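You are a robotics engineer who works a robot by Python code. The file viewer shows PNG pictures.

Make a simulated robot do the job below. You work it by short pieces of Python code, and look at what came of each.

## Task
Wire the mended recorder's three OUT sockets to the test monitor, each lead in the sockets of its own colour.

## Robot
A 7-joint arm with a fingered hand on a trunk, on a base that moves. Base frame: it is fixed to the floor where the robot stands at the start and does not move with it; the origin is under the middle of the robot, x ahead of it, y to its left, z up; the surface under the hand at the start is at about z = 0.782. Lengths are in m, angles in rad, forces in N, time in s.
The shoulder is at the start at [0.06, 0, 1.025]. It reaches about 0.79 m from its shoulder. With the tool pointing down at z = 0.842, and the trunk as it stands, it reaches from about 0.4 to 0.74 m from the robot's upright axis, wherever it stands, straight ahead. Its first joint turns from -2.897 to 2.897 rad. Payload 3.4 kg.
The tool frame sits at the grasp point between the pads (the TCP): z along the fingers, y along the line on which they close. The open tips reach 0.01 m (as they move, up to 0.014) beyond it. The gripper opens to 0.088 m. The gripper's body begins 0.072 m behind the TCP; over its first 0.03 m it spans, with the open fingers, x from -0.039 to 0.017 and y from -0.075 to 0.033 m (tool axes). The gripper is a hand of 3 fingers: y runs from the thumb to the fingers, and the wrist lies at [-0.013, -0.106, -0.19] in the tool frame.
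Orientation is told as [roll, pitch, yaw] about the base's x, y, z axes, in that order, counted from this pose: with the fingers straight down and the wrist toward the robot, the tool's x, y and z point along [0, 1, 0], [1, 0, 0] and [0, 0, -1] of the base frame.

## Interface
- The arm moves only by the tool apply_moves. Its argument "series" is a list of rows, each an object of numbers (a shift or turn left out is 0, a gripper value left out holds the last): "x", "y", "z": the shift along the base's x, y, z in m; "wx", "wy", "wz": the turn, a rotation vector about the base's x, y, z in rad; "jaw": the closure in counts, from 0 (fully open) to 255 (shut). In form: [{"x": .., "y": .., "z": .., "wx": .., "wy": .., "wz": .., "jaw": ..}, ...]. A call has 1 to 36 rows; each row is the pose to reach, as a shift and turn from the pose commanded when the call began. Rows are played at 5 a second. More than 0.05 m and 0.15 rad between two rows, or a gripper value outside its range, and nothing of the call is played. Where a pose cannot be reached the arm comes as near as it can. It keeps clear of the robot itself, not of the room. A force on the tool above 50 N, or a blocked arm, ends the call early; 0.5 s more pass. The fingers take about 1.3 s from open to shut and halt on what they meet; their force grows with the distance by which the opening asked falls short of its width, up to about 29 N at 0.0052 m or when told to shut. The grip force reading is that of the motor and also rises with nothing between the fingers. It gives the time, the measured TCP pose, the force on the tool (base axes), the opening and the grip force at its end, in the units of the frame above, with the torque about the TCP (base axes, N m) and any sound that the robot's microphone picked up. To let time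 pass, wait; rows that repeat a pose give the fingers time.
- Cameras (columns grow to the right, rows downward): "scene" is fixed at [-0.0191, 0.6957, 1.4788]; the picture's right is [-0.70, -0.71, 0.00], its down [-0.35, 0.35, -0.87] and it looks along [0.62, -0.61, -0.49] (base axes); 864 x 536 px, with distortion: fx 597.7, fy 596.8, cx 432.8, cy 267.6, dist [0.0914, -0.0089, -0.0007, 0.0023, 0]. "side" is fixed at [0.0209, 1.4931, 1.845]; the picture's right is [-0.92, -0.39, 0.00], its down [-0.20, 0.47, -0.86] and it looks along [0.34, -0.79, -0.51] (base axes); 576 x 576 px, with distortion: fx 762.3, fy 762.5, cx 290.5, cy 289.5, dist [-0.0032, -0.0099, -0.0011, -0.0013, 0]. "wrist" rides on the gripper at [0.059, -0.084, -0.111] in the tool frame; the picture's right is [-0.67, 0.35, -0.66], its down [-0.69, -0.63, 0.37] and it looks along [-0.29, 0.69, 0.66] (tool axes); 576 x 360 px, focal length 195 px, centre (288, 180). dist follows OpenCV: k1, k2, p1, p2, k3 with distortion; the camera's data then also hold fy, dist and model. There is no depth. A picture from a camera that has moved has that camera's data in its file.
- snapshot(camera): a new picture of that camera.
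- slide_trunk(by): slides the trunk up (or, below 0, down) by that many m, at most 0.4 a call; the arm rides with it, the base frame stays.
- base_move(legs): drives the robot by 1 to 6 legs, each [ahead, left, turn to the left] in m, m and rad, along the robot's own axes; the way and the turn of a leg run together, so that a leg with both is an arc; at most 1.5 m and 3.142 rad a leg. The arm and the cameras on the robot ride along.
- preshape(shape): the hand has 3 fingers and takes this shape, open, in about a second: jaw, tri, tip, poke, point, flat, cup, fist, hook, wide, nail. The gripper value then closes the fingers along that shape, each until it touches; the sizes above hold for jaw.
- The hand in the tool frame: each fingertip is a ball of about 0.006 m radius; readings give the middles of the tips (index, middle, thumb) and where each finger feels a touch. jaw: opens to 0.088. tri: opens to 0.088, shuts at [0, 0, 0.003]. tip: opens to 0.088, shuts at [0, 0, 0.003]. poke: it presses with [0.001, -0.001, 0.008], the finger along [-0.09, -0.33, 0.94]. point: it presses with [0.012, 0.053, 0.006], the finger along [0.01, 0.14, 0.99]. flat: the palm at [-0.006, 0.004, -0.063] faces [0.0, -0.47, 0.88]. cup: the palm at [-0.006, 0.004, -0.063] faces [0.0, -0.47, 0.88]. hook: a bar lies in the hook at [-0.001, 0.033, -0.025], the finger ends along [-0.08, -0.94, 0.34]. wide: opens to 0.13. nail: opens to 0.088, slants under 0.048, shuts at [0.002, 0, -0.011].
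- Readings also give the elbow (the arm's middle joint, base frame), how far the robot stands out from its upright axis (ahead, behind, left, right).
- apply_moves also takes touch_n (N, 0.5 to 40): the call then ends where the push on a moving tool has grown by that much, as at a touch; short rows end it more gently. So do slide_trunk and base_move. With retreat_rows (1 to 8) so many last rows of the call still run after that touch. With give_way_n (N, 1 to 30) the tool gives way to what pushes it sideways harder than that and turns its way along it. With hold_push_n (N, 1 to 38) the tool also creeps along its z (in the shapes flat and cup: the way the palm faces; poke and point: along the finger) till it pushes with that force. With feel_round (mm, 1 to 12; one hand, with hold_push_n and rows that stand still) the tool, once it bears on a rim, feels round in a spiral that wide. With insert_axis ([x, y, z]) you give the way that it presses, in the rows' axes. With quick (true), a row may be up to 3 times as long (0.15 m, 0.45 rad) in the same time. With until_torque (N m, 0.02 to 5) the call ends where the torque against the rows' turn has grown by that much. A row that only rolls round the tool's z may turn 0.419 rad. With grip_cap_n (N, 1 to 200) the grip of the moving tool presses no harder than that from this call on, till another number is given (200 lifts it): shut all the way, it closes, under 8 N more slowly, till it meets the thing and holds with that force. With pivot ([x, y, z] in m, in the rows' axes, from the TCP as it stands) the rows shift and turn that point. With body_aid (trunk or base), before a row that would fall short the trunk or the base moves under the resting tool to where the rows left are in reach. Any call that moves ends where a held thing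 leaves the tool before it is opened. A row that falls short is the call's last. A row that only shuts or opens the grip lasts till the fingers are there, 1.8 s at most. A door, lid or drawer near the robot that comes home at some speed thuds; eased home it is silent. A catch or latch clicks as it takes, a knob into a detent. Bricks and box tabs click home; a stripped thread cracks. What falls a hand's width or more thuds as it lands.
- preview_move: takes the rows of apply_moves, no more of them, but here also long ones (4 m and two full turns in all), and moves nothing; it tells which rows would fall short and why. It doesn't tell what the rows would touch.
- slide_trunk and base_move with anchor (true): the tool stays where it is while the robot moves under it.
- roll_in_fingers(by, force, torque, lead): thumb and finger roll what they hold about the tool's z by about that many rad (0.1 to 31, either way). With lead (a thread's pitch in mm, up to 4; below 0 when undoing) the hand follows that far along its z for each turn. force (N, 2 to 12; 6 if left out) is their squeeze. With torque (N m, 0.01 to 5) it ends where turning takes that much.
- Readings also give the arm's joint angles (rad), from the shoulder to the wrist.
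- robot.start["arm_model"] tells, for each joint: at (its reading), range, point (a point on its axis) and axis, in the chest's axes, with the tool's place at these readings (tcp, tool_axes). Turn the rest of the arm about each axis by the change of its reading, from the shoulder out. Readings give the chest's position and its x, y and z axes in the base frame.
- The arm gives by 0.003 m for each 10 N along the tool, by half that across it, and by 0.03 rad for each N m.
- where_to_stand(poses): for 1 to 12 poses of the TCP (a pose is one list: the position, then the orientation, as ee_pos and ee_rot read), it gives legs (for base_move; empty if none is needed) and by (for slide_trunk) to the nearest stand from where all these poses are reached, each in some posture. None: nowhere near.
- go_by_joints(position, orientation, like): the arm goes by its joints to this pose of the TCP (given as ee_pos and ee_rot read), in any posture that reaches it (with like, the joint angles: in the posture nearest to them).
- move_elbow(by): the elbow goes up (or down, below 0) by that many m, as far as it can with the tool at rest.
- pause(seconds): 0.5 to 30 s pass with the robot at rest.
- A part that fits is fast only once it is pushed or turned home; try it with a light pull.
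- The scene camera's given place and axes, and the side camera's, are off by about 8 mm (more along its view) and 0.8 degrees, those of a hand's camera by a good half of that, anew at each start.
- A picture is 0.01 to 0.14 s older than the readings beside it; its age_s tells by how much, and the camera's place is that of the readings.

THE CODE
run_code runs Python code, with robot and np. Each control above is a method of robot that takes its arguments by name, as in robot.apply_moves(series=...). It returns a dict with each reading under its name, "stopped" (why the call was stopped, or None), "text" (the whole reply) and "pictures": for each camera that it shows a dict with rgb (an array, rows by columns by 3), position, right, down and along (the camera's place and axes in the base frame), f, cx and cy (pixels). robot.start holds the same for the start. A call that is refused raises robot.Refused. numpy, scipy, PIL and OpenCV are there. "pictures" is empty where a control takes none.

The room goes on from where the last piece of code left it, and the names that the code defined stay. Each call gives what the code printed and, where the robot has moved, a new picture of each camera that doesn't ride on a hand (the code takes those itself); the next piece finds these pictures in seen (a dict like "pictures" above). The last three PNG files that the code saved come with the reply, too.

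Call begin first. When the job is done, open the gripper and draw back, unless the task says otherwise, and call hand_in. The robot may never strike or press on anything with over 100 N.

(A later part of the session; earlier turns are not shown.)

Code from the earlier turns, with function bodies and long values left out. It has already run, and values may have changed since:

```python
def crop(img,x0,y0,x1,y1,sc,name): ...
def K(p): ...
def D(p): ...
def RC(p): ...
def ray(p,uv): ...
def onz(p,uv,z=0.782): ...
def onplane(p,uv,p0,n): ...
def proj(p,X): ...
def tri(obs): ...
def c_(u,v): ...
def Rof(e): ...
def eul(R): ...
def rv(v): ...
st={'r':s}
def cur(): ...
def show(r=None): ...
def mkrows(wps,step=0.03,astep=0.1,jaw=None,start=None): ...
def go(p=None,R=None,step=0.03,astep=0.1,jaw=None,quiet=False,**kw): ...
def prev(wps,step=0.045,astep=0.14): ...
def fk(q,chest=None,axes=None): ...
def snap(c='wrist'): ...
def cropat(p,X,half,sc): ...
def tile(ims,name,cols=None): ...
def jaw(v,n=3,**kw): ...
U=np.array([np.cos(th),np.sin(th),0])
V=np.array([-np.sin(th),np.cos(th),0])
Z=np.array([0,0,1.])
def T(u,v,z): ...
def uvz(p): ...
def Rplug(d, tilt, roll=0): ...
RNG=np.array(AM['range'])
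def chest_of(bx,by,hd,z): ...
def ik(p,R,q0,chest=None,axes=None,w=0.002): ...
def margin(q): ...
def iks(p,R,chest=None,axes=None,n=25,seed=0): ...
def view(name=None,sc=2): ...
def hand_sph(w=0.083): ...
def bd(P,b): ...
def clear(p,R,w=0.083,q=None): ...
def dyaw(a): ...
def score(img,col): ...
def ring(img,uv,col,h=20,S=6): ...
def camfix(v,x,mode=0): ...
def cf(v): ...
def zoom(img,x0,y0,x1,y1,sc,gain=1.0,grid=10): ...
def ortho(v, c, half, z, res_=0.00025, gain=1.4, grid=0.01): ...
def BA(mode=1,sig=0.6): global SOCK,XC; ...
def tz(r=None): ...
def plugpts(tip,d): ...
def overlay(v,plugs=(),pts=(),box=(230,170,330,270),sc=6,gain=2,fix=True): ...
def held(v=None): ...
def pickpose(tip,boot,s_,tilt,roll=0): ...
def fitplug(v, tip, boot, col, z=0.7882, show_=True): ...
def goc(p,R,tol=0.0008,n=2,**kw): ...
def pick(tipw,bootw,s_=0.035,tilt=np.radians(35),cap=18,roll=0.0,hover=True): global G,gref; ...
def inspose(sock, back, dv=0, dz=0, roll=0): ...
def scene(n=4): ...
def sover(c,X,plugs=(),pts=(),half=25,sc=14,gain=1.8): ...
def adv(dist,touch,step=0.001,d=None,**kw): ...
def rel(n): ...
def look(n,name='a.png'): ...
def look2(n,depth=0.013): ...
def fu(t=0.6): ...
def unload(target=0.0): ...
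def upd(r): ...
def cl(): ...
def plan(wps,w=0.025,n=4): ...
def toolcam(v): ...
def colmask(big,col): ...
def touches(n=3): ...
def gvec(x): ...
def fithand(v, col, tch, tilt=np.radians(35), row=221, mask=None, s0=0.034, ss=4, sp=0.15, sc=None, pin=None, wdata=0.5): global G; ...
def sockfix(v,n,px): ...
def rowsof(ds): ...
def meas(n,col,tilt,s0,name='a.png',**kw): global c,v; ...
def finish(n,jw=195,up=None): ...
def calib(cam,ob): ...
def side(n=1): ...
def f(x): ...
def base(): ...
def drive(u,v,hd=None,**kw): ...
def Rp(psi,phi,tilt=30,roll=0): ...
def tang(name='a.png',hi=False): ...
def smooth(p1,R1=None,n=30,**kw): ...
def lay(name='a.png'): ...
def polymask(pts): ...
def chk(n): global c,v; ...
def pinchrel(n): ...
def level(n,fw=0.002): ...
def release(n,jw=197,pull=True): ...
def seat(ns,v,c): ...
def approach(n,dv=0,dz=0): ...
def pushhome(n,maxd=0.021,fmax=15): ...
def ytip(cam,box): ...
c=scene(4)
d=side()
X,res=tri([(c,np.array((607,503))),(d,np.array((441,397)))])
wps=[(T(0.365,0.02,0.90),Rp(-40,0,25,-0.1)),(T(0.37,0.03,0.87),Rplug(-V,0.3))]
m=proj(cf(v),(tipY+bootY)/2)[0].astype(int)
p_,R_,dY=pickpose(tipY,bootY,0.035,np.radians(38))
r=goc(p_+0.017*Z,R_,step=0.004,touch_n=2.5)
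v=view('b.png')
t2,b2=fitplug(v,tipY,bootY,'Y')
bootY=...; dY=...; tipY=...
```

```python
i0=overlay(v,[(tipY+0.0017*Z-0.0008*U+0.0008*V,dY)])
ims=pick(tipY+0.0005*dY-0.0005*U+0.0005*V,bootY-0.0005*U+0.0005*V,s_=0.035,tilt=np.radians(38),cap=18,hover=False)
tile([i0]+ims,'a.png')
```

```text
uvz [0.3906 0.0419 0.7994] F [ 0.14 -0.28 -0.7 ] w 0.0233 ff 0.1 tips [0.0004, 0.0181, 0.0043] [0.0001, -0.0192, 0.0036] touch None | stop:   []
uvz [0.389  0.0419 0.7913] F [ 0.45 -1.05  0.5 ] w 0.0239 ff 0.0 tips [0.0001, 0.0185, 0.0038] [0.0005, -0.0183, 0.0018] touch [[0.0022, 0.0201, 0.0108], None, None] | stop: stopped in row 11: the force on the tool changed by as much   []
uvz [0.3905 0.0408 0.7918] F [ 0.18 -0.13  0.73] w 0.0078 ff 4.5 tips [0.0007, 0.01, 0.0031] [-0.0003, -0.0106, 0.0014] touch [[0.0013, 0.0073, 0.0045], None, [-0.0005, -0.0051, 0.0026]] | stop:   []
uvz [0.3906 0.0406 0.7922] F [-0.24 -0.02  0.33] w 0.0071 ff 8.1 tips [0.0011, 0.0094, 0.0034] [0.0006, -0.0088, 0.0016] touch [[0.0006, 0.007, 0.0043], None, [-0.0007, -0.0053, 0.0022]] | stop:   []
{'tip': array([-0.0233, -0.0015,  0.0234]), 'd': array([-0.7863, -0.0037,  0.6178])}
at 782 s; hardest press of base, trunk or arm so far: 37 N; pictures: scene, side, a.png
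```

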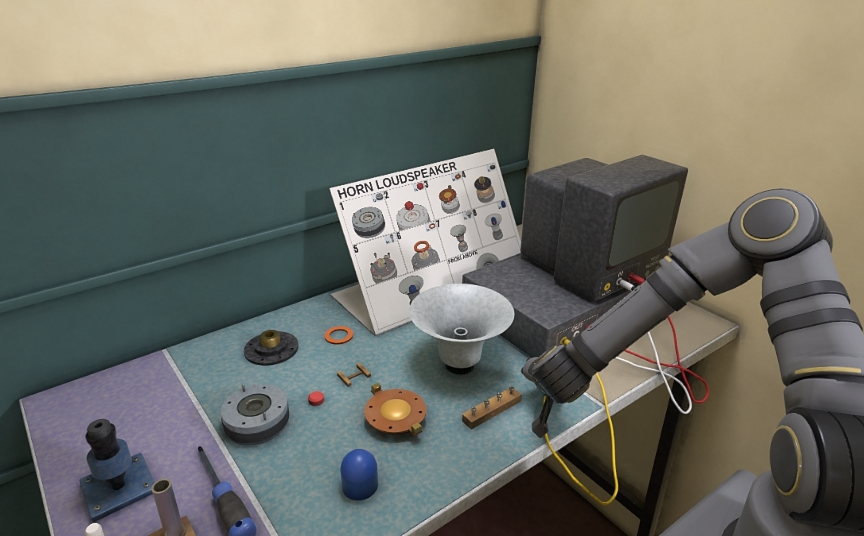

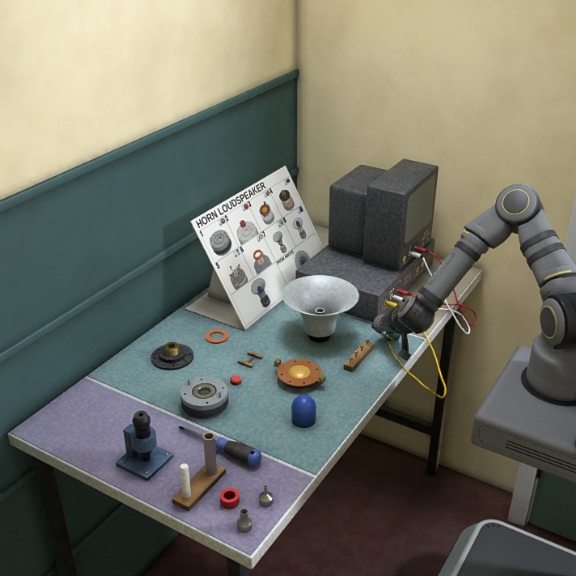

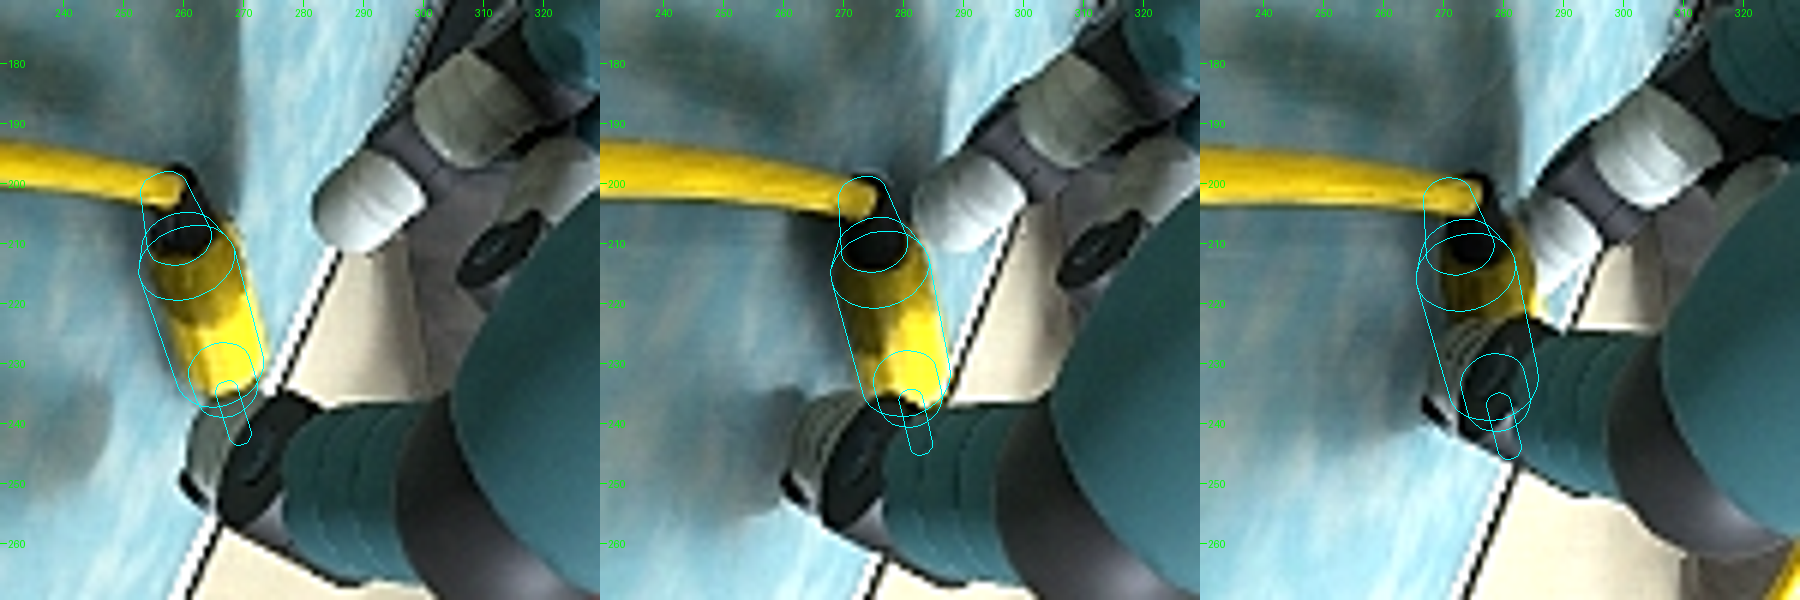

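```python
r=go(cur()[0]+0.012*Z,None,step=0.003,quiet=True);tz()
r=smooth(cur()[0]+0.015*Z-0.015*U,None,n=8);tz()
r=smooth(T(0.362,0.035,0.875),Rp(-85,2,38),n=16);tz();cl()
wps=[(T(0.352,-0.045,0.93),Rp(-45,5,38,-0.1)),(T(0.36,-0.115,0.93),Rp(-8,2,36,-0.25))]
plan(wps);print(robot.preview_move(series=mkrows(wps,0.05,0.15))['text'][:300])
v=view('b.png');tile([overlay(v,[held(v)])],'a.png')
```

```text
uvz [0.3906 0.0406 0.8028] F [ 0.06 -1.1  -0.1 ] w 0.007 ff 8.2 tips [0.0011, 0.01, 0.0027] [0.0006, -0.0088, 0.0016] touch [[0.0009, 0.0059, 0.0032], None, [0.0002, -0.0042, 0.0031]] | stop:   []
uvz [0.3745 0.0425 0.8183] F [ 0.44 -0.24  0.6 ] w 0.007 ff 8.2 tips [0.0011, 0.01, 0.0027] [0.0006, -0.0088, 0.0016] touch [[0.0011, 0.0055, 0.0021], None, [-0.0002, -0.0055, 0.003]] | stop:   []
uvz [0.362  0.0348 0.8745] F [ 0.85 -0.99 -0.4 ] w 0.0066 ff 7.6 tips [0.0005, 0.0088, 0.0027] [0.0006, -0.0088, 0.0016] touch [[0.0011, 0.006, 0.003], None, [0.0003, -0.0054, 0.0032]] | stop:   []
  clear {'horn': (0.045, 4)} q [-1.934, -0.602, -1.812, 2.435, -2.061, 1.023, 1.251] elbow [ 0.068 -0.011  1.239]
  plan q [-0.96 -0.41 -1.43  2.41 -2.04 -0.07  0.35] err 0.0001 margin 0.15 elbow [-0.05  0.02  1.27]
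  plan q [-1.59 -0.45 -2.28  1.87 -2.67 -0.84  0.34] err 0.0001 margin 0.2 elbow [ 0.01 -0.01  1.25]
  plan clear {'horn': (0.053, 4)}
every row is in reach
fingertips at the last pose, as now bent (base frame): [[0.343, -0.158, 0.926], [0.318, -0.15, 0.973], [0.338, -0.175, 0.932]]
at 788 s; hardest press of base, trunk or arm so far: 37 N; pictures: scene, side, b.png, a.png
```

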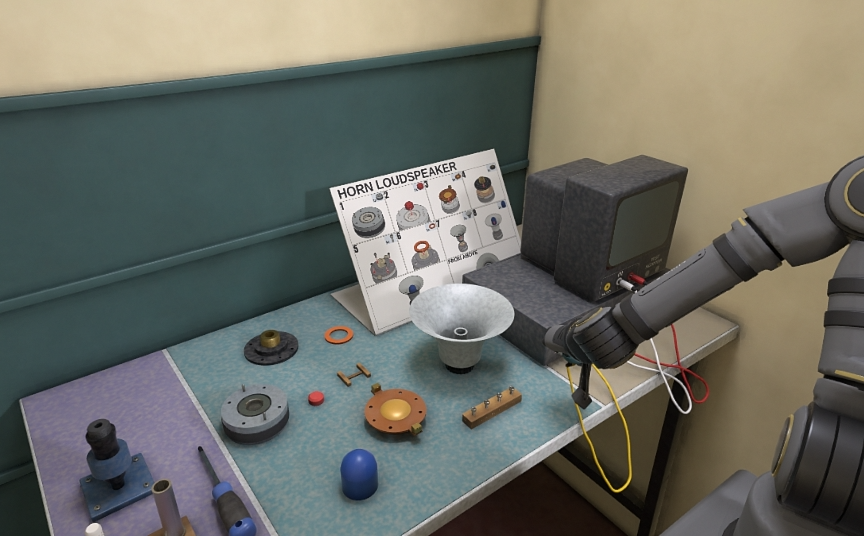

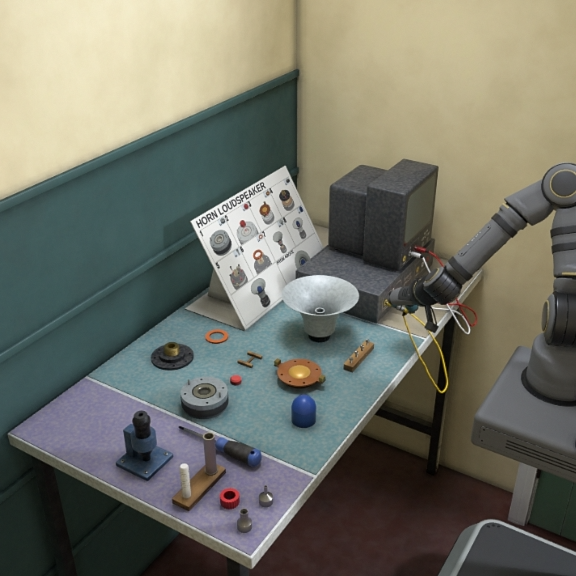

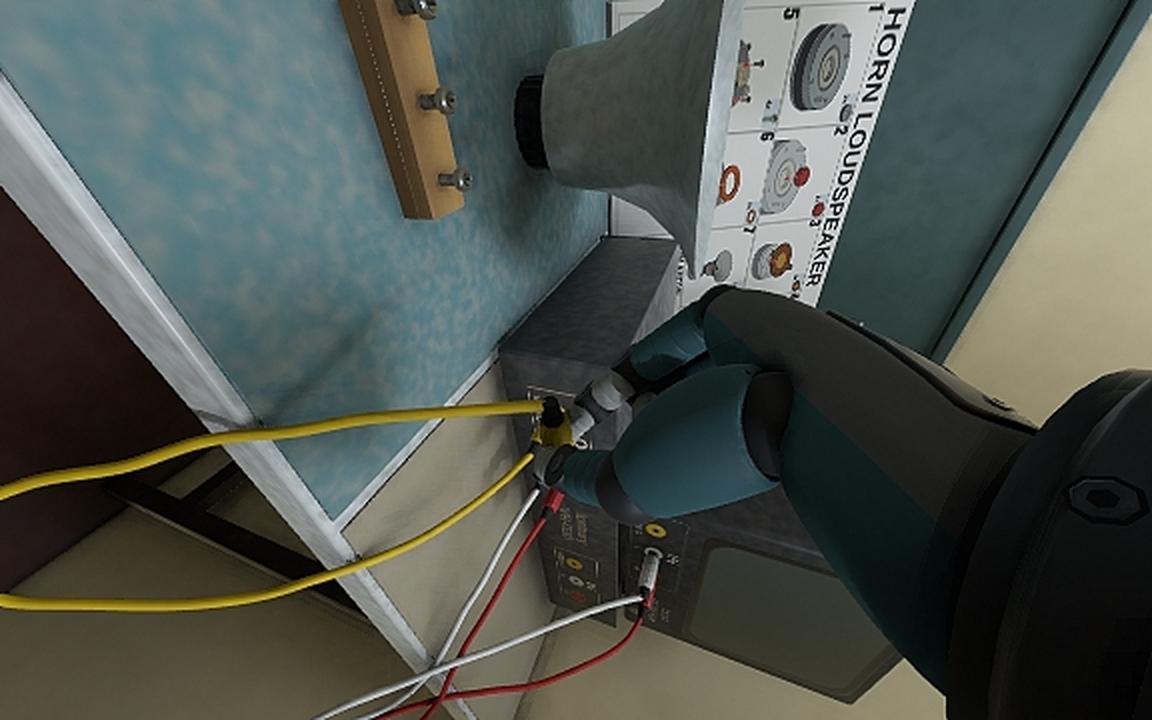

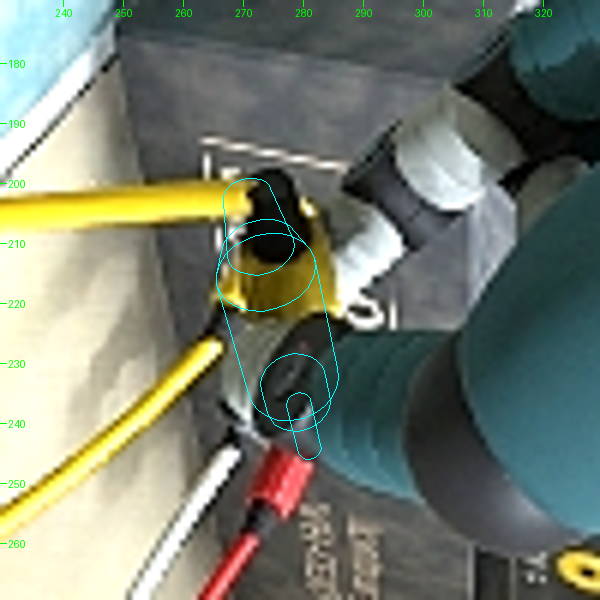

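```python
r=smooth(T(0.355,0.0,0.915),Rp(-70,4,38,-0.05),n=14);tz();cl()
r=upd(robot.move_elbow(by=-0.06));tz();cl()
pI,RI=inspose(SOCK['mY'],0.02,roll=-0.22)
plan(wps+[(pI,RI),(pI+0.036*U,RI)],n=8)
print(robot.preview_move(series=mkrows(wps+[(pI,RI),(pI+0.036*U,RI)],0.05,0.15))['text'][:300])
```

```text
uvz [ 0.3543 -0.0015  0.9159] F [-0.03 -0.51 -0.5 ] w 0.0055 ff 8.2 tips [0.0005, 0.0088, 0.0027] [-0.0013, -0.009, 0.0026] touch [[0.0016, 0.0062, 0.0026], None, [0.0, -0.0042, 0.0031]] | stop:   []
  clear {} q [-1.319, -0.51, -1.421, 2.506, -2.077, 0.623, 0.901] elbow [-0.018 -0.008  1.258]
uvz [ 0.3528 -0.0016  0.916 ] F [-0.58  0.52 -0.7 ] w 0.0064 ff 7.7 tips [0.0005, 0.0088, 0.0027] [0.0003, -0.0093, 0.0031] touch [[0.0011, 0.0055, 0.0027], None, [0.0002, -0.0059, 0.0028]] | stop:   []
  clear {} q [-1.403, -0.855, -1.442, 2.506, -2.091, 0.897, 0.681] elbow [-0.024 -0.076  1.2  ]
  plan q [-0.95 -0.38 -1.44  2.42 -1.81 -0.09  0.13] err 0.0001 margin 0.15 elbow [-0.04  0.03  1.27]
  plan q [-1.59 -0.46 -2.28  1.88 -2.66 -0.84  0.33] err 0.0001 margin 0.2 elbow [ 0.01 -0.01  1.25]
  plan q [-1.83 -0.75 -2.45  1.5  -2.81 -1.02  0.31] err 0.0001 margin 0.05 elbow [ 0.05 -0.06  1.2 ]
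  plan q [-1.95 -0.83 -2.49  1.34 -2.84 -1.04  0.38] err 0.0001 margin 0.03 elbow [ 0.08 -0.07  1.18]
  plan clear {'mon': (0.006, 1), 'rec': (0.029, 0)}
every row is in reach
fingertips at the last pose, as now bent (base frame): [[0.414, -0.204, 0.901], [0.389, -0.201, 0.948], [0.413, -0.221, 0.905]]
at 792 s; hardest press of base, trunk or arm so far: 37 N; pictures: scene, side
```

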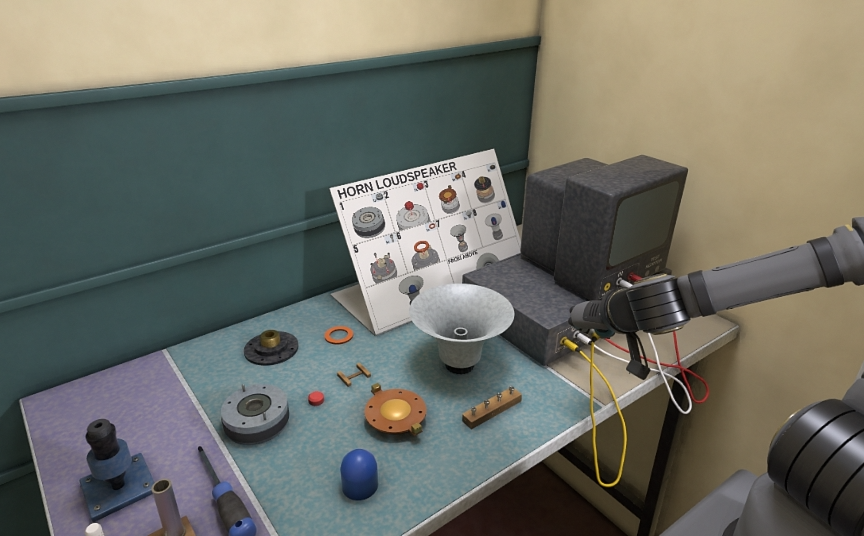

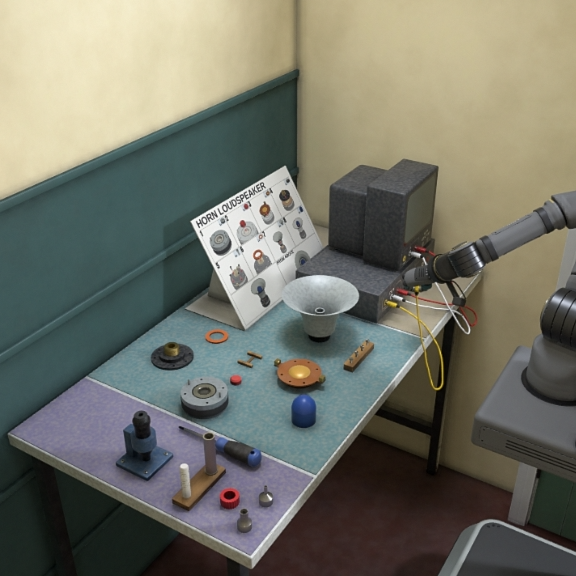

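```python
steps=[(T(0.352,-0.025,0.925),Rp(-57,5,38,-0.08)),(T(0.352,-0.05,0.93),Rp(-44,5,38,-0.11)),(T(0.354,-0.075,0.93),Rp(-31,4,37,-0.16)),(T(0.36,-0.115,0.93),Rp(-8,2,36,-0.25))]
for w_ in steps:
    r=smooth(*w_,n=10 if w_ is not steps[-1] else 16);tz();cc=cl()
    if r['stopped'] or 'door' in cc: break
    ez=st['r']['elbow'][2]
    if ez>1.205 and w_ is not steps[-1]:
        r=upd(robot.move_elbow(by=float(1.19-ez)));cl()
v=view('b.png');tile([overlay(v,[held(v)])],'a.png')
```

```text
uvz [ 0.3531 -0.0255  0.9265] F [ 0.55 -1.03  0.2 ] w 0.0064 ff 8.4 tips [0.0005, 0.0088, 0.0027] [0.0003, -0.0093, 0.0031] touch [[0.0013, 0.0058, 0.0026], None, [-0.0009, -0.0053, 0.0028]] | stop:   []
  clear {} q [-1.19, -0.892, -1.401, 2.484, -1.99, 0.614, 0.286] elbow [-0.064 -0.076  1.194]
uvz [ 0.3521 -0.0498  0.9295] F [-1.19 -0.17  0.1 ] w 0.0064 ff 8.4 tips [0.0005, 0.0088, 0.0027] [0.0003, -0.0093, 0.0031] touch [[0.0013, 0.0062, 0.0036], None, [-0.0003, -0.0048, 0.0031]] | stop:   []
  clear {} q [-1.072, -0.897, -1.443, 2.4, -1.56, 0.367, -0.407] elbow [-0.086 -0.073  1.196]
uvz [ 0.3538 -0.0751  0.929 ] F [ 0.21 -0.07  0.3 ] w 0.0064 ff 8.1 tips [0.0005, 0.0088, 0.0027] [0.0003, -0.0093, 0.0031] touch [[0.0014, 0.0055, 0.0029], None, [0.0007, -0.0053, 0.0025]] | stop:   []
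  clear {} q [-1.114, -1.168, -1.464, 2.224, -1.143, 0.602, -1.164] elbow [-0.095 -0.109  1.131]
uvz [ 0.3588 -0.1138  0.931 ] F [0.04 0.41 0.  ] w 0.0065 ff 8.4 tips [0.0005, 0.0088, 0.0027] [0.0004, -0.0098, 0.0029] touch [[0.0008, 0.0067, 0.0034], None, [-0.0001, -0.0048, 0.003]] | stop:   []
  clear {} q [-1.25, -1.229, -1.52, 1.878, -0.766, 0.946, -1.908] elbow [-0.066 -0.122  1.114]
at 803 s; hardest press of base, trunk or arm so far: 37 N; pictures: scene, side, b.png, a.png
```

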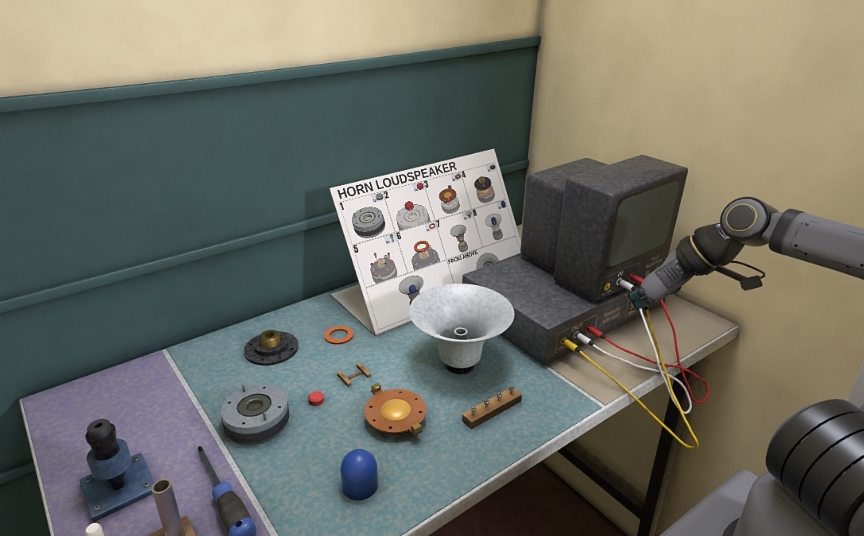

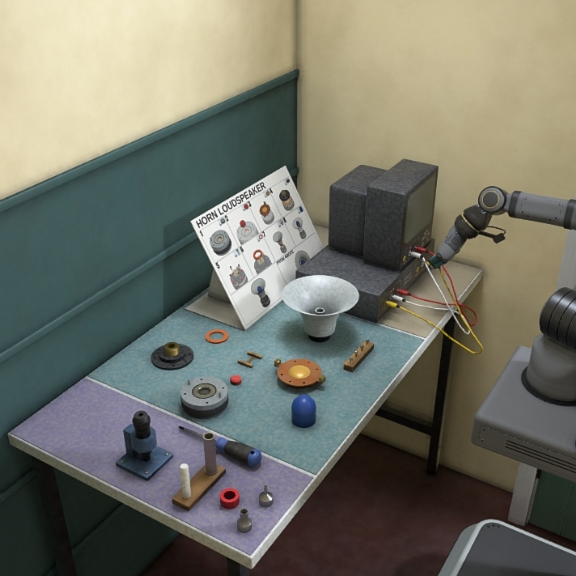

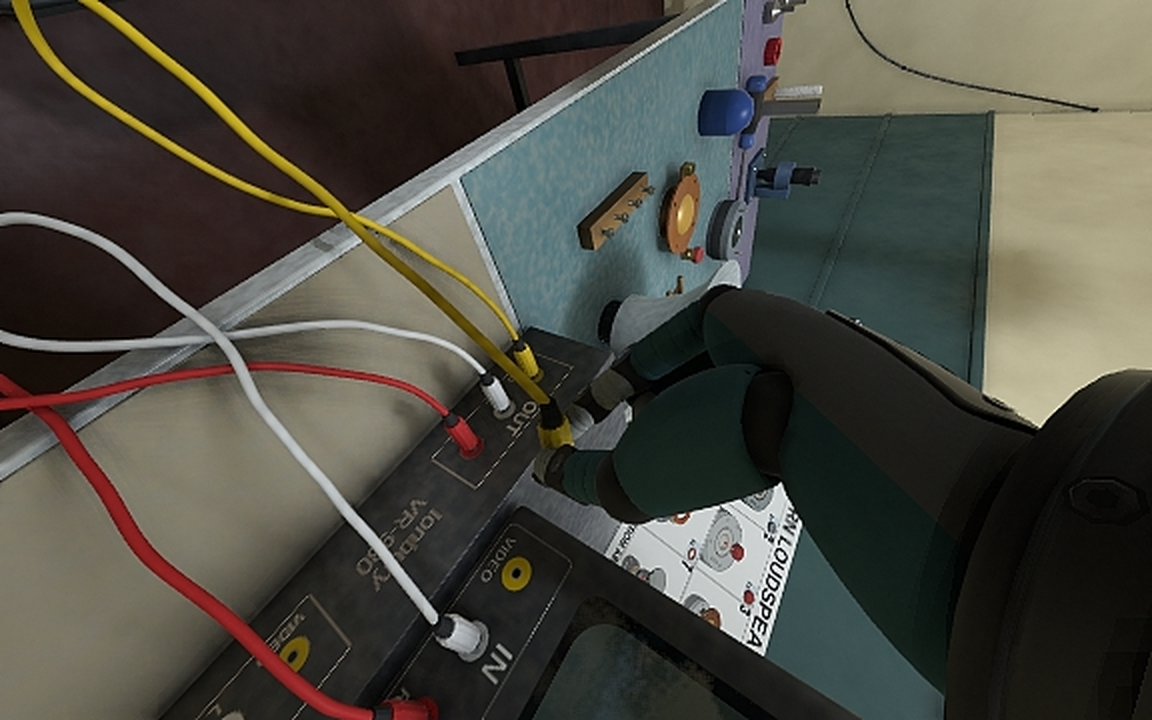

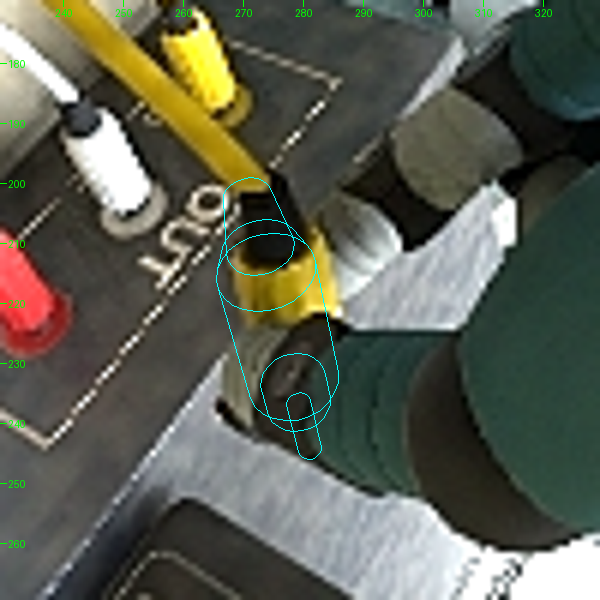

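```python
tch=touches(2);v=view()
fithand(v,'Y',tch,tilt=np.radians(38),s0=0.033,ss=2)
i1=overlay(v,[held(v)],[SOCK['mY']],box=(245,180,315,270),sc=7,gain=1.6)
pI,RI=inspose(SOCK['mY'],0.021,roll=-0.24)
print(uvz(pI),uvz(RI[:,2]));plan([(pI,RI),(pI+0.036*U,RI)])
r=go(pI+0.008*Z-0.012*U+0.004*V,RI,step=0.004,astep=0.03,quiet=True,touch_n=3);tz()
r=goc(pI,RI,step=0.003);tz();cl()
v=view();c=scene(6)
tile([i1,overlay(v,[held(v)],[SOCK['mY']],box=(245,180,315,270),sc=7,gain=1.6),sover(c,held()[0],[held()],[SOCK['mY']],half=15,sc=20,gain=1.5),sover(c,held()[0],half=15,sc=20,gain=1.5)],'a.png',2)
```

```text
fit s,y,n mm [34.4  0.5  3.2] pitch,yaw deg [33.9 -7.7] tip [-0.0265 -0.0041  0.0217] touch [[0.0006, 0.006, 0.0032], [-0.0002, -0.0048, 0.0036]]
[ 0.3975 -0.1543  0.9051] [ 0.5532 -0.1248 -0.8236]
  plan q [-1.64 -1.12 -1.89  1.35 -0.41  1.21 -2.41] err 0.0 margin 0.35 elbow [ 0.03 -0.12  1.13]
  plan q [-1.81 -1.15 -1.95  1.16 -0.39  1.25 -2.41] err 0.0 margin 0.32 elbow [ 0.07 -0.11  1.12]
  plan clear {'mon': (0.006, 1), 'rec': (0.03, 0)}
uvz [ 0.3879 -0.1486  0.9113] F [0.44 0.47 0.5 ] w 0.0053 ff 8.7 tips [0.0005, 0.0088, 0.0027] [-0.001, -0.0081, 0.0032] touch [[0.0006, 0.0056, 0.0039], None, [0.0002, -0.0047, 0.0028]] | stop:   []
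uvz [ 0.3973 -0.1535  0.9037] F [ 0.04 -0.3   0.6 ] w 0.0062 ff 7.4 tips [0.0005, 0.0088, 0.0027] [0.0001, -0.0099, 0.0026] touch [[0.0009, 0.0065, 0.003], None, [0.0, -0.0045, 0.0031]] | stop:   []
  clear {'rec': (0.053, 0), 'mon': (0.044, 1)} q [-1.613, -1.218, -1.759, 1.351, -0.564, 1.251, -2.328] elbow [ 0.023 -0.122  1.109]
at 810 s; hardest press of base, trunk or arm so far: 37 N; pictures: scene, side, a.png
```

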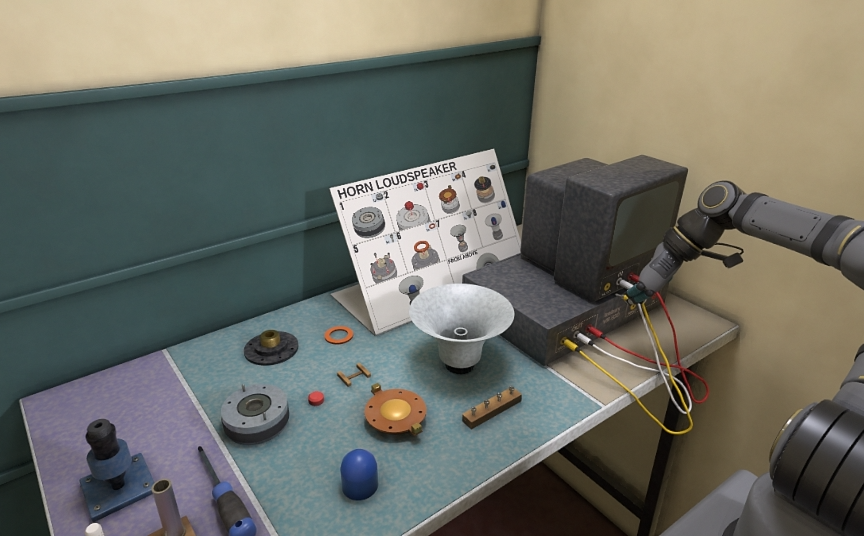

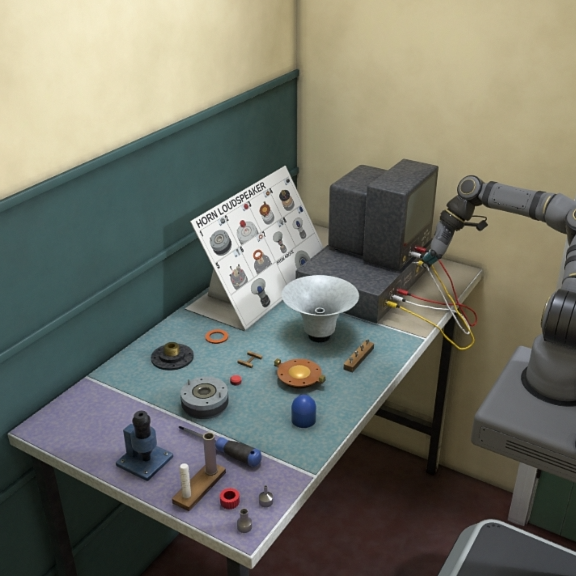

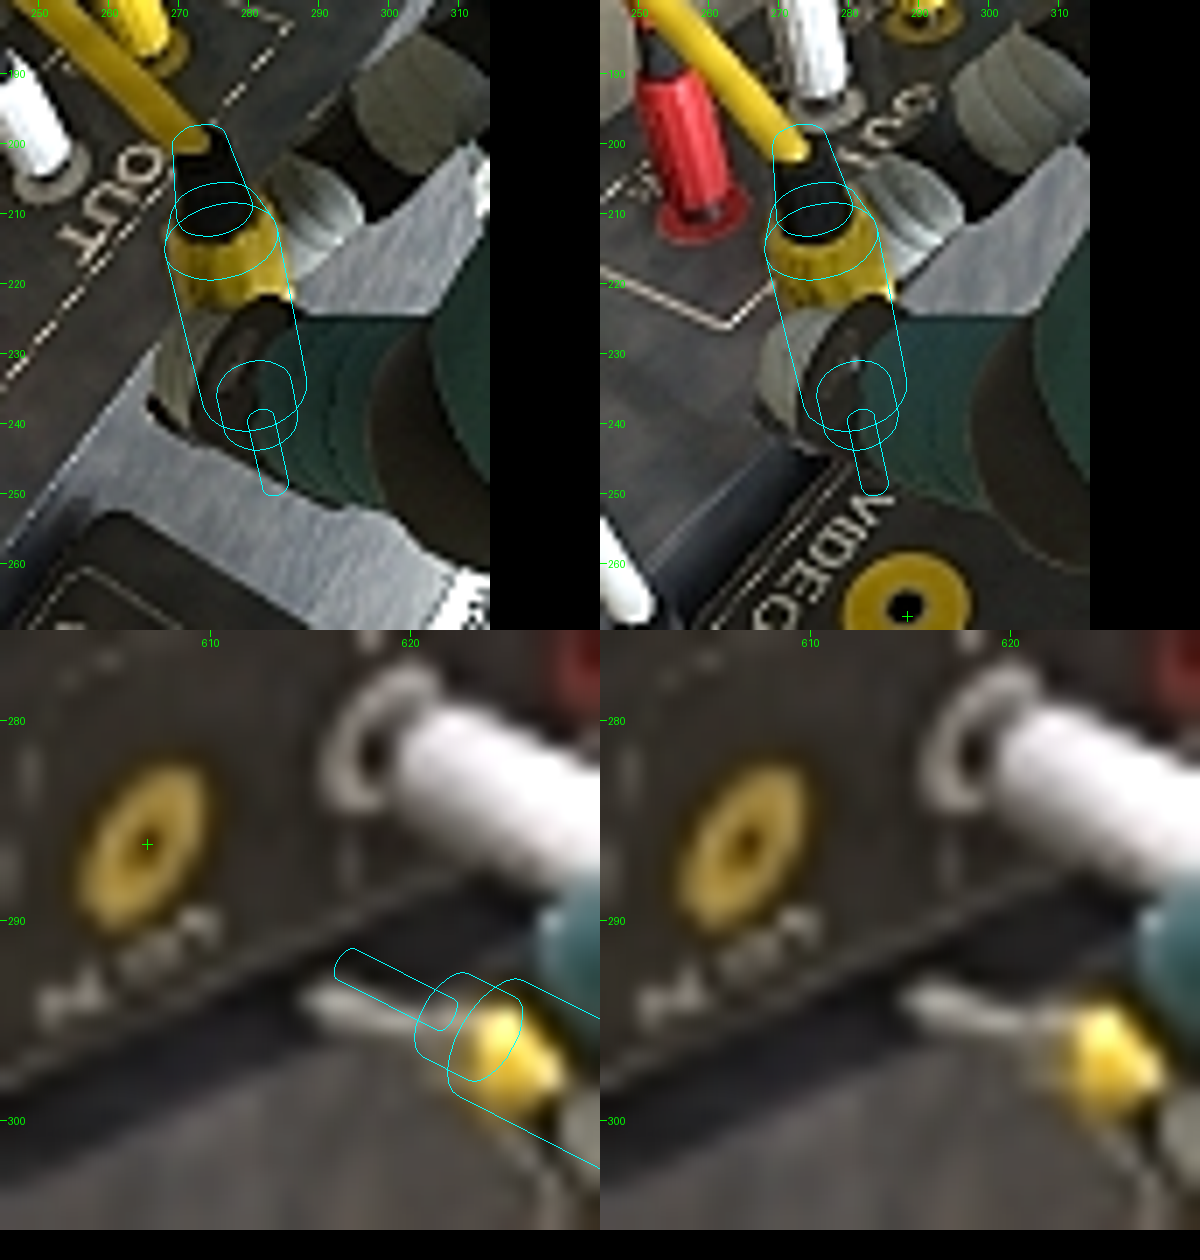

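```python
tch=touches(2);v=view();c=scene(6)
fithand(v,'Y',tch,tilt=np.radians(37),s0=0.034,ss=2,sc=c,pin=[(0.0005,(615.2,293.8)),(0.008,(618.8,295.0))])
rel('mY');print(uvz(held()[1]))
d=side(4)
tile([overlay(v,[held(v)],[SOCK['mY']],box=(245,190,315,280),sc=7,gain=1.6),sover(c,held()[0],[held()],[SOCK['mY']],half=15,sc=20,gain=1.5),sover(d,held()[0],[held()],[SOCK['mY']],half=15,sc=20,gain=1.5),sover(d,held()[0],half=15,sc=20,gain=1.5)],'a.png',2)
```

```text
  fit s,y,n mm [34.5  0.8  3.6] pitch,yaw deg [35.8 -2.3] tip [-0.0259 -0.0006  0.0231] touch [[0.0011, 0.006, 0.0027], [-0.0, -0.0042, 0.003]]
   tip rel mY [-21.4   3.8  -3.7]
[ 0.9953  0.0806 -0.0528]
at 811 s; hardest press of base, trunk or arm so far: 37 N; pictures: scene, side, a.png
```

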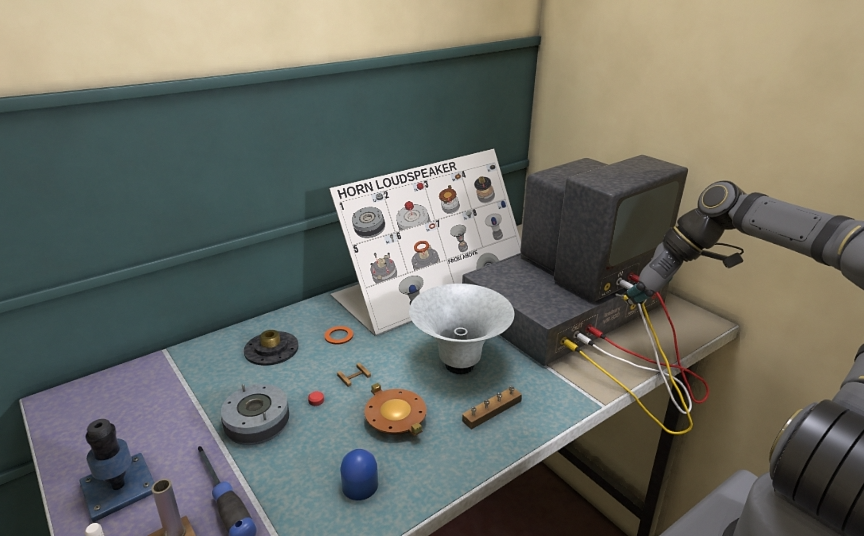

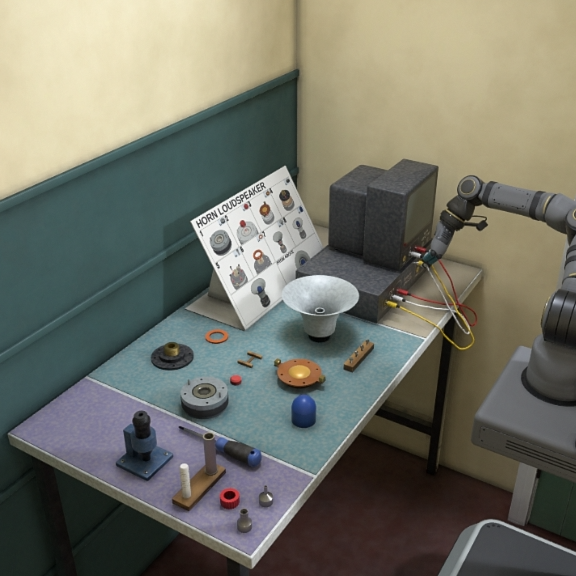

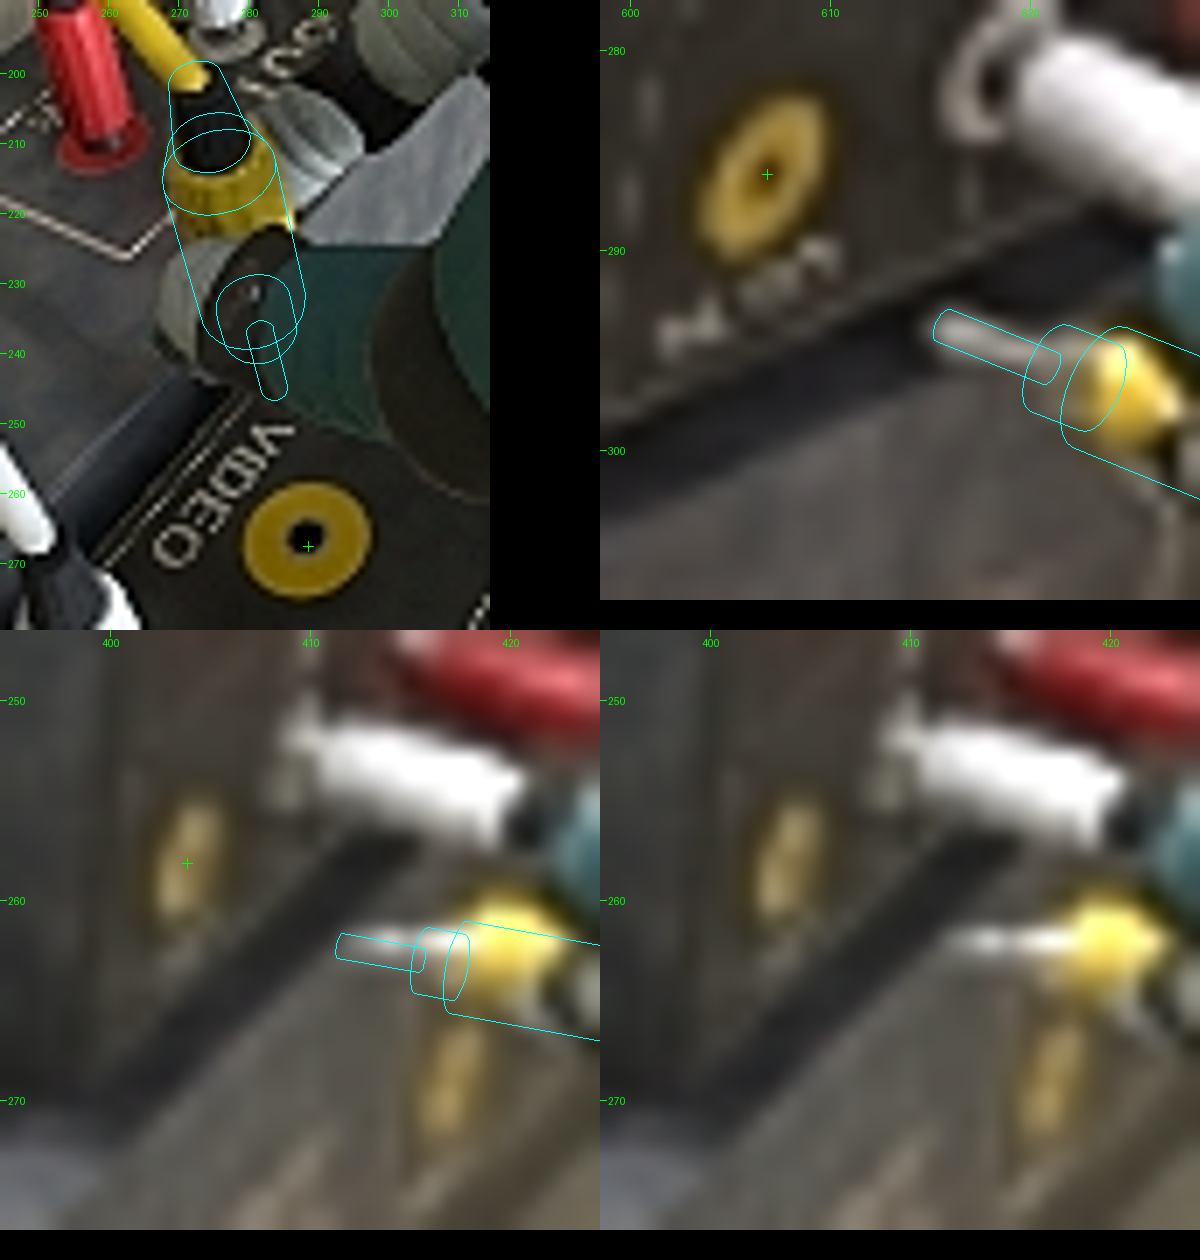

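```python
px,im,e=ring(v['rgb'],proj(cf(v),SOCK['mY'])[0],'Y');print(px);X=sockfix(v,'mY',px)
pI,RI=inspose(SOCK['mY'],0.016,roll=-0.24)
r=goc(pI,RI,step=0.002,astep=0.02);tz();cl();rel('mY');print(uvz(held()[1]))
v=view();c=scene(6);d=side(4)
tile([overlay(v,[held(v)],[SOCK['mY']],box=(245,190,315,280),sc=7,gain=1.6),sover(c,held()[0],[held()],[SOCK['mY']],half=15,sc=20,gain=1.5),sover(d,held()[0],[held()],[SOCK['mY']],half=15,sc=20,gain=1.5),sover(c,held()[0],half=15,sc=20,gain=1.5)],'a.png',2)
```

```text
(288.207514489258, 266.6888724595734)
  socket seen off by [-0.   0.5 -0.7]
uvz [ 0.4027 -0.1558  0.9051] F [-0.42 -0.57 -0.4 ] w 0.0062 ff 7.7 tips [0.0005, 0.0088, 0.0027] [0.0001, -0.0099, 0.0026] touch [[0.0012, 0.0056, 0.0033], None, [0.0004, -0.005, 0.0033]] | stop:   []
  clear {'rec': (0.049, 0), 'mon': (0.039, 1), 'door': (0.059, 20)} q [-1.562, -1.22, -1.745, 1.421, -0.56, 1.138, -2.281] elbow [ 0.011 -0.126  1.11 ]
   tip rel mY [-15.7  -1.4  -0.4]
[ 1.     -0.006   0.0013]
at 813 s; hardest press of base, trunk or arm so far: 37 N; pictures: scene, side, a.png
```

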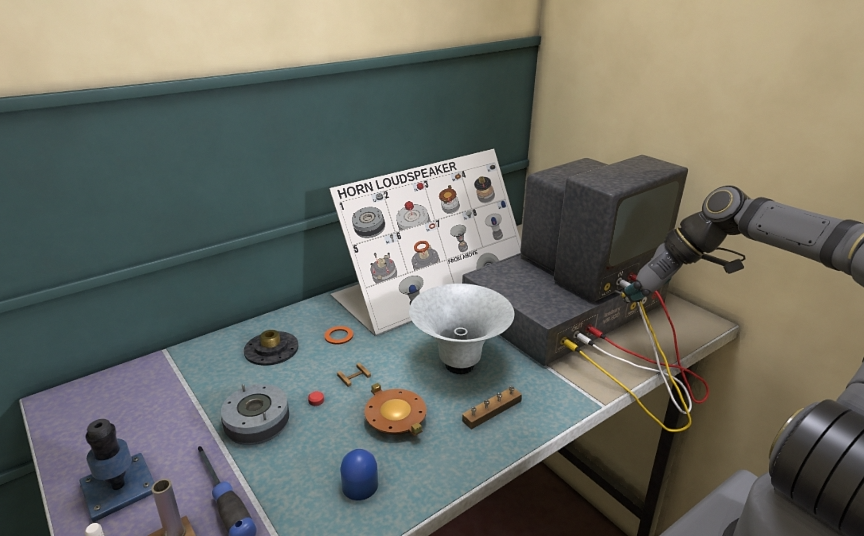

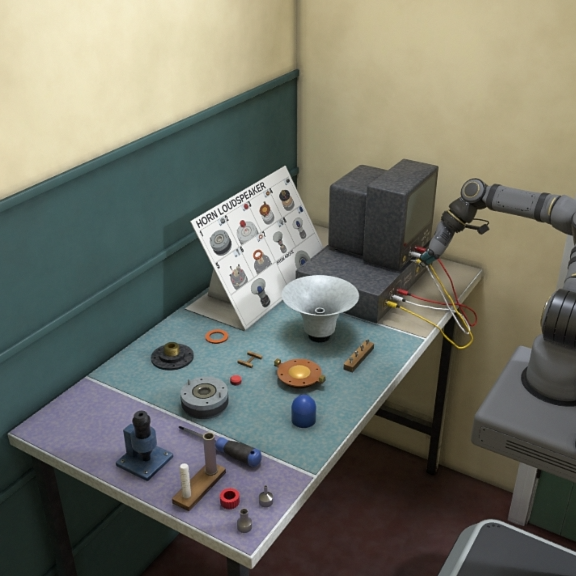

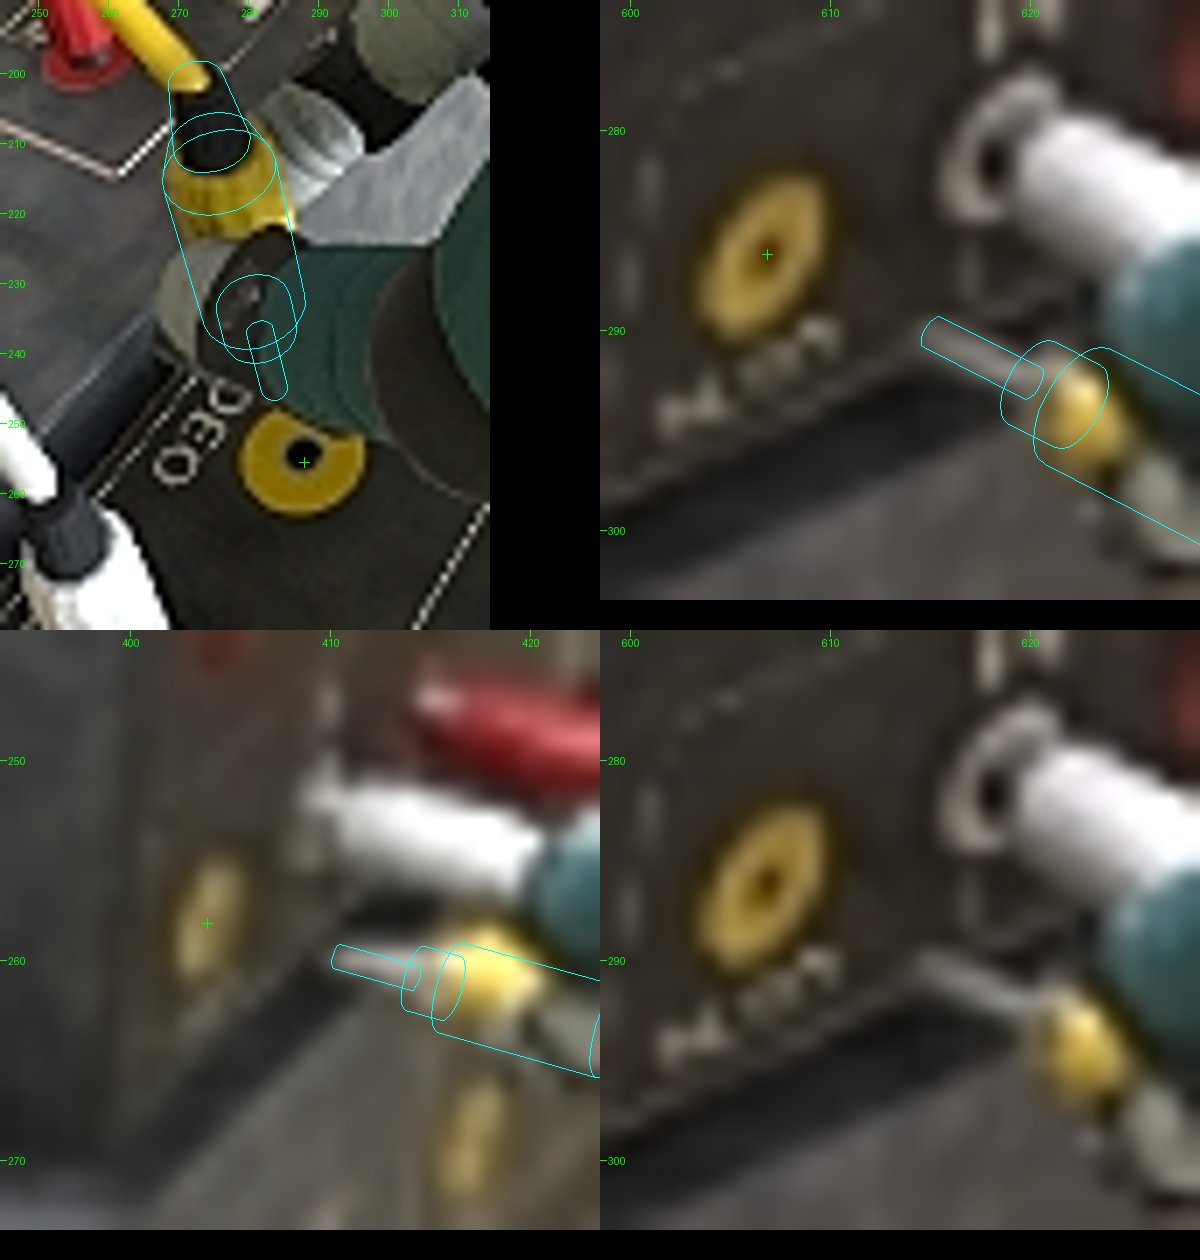

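```python
approach('mY',dv=0.0002,dz=-0.0003)
print(fu(0.6));cl()
chk('mY')
```

```text
tip rel mY [-10.    0.9  -2.1]
   tip rel mY [-5.  -0.5  1.2]
   tip rel mY [ 1.1 -0.6  0.3]
uvz [ 0.4231 -0.1523  0.9052] F [-1.13  0.14 -0.4 ] w 0.0059 ff 11.1 tips [0.0005, 0.0088, 0.0027] [0.0009, -0.0088, 0.0032] touch [[0.0006, 0.0063, 0.003], None, [0.0008, -0.0049, 0.0034]] | stop: stopped in row 8: the force on the tool changed by as much a  []
   tip rel mY [ 4.8  2.1 -0.3]
[-1.3368 -0.6852  0.62  ]
  clear {'rec': (0.036, 0), 'mon': (0.019, 1)} q [-1.642, -1.234, -1.759, 1.344, -0.569, 1.145, -2.267] elbow [ 0.032 -0.122  1.107]
at 819 s; hardest press of base, trunk or arm so far: 37 N; pictures: scene, side, a.png
```

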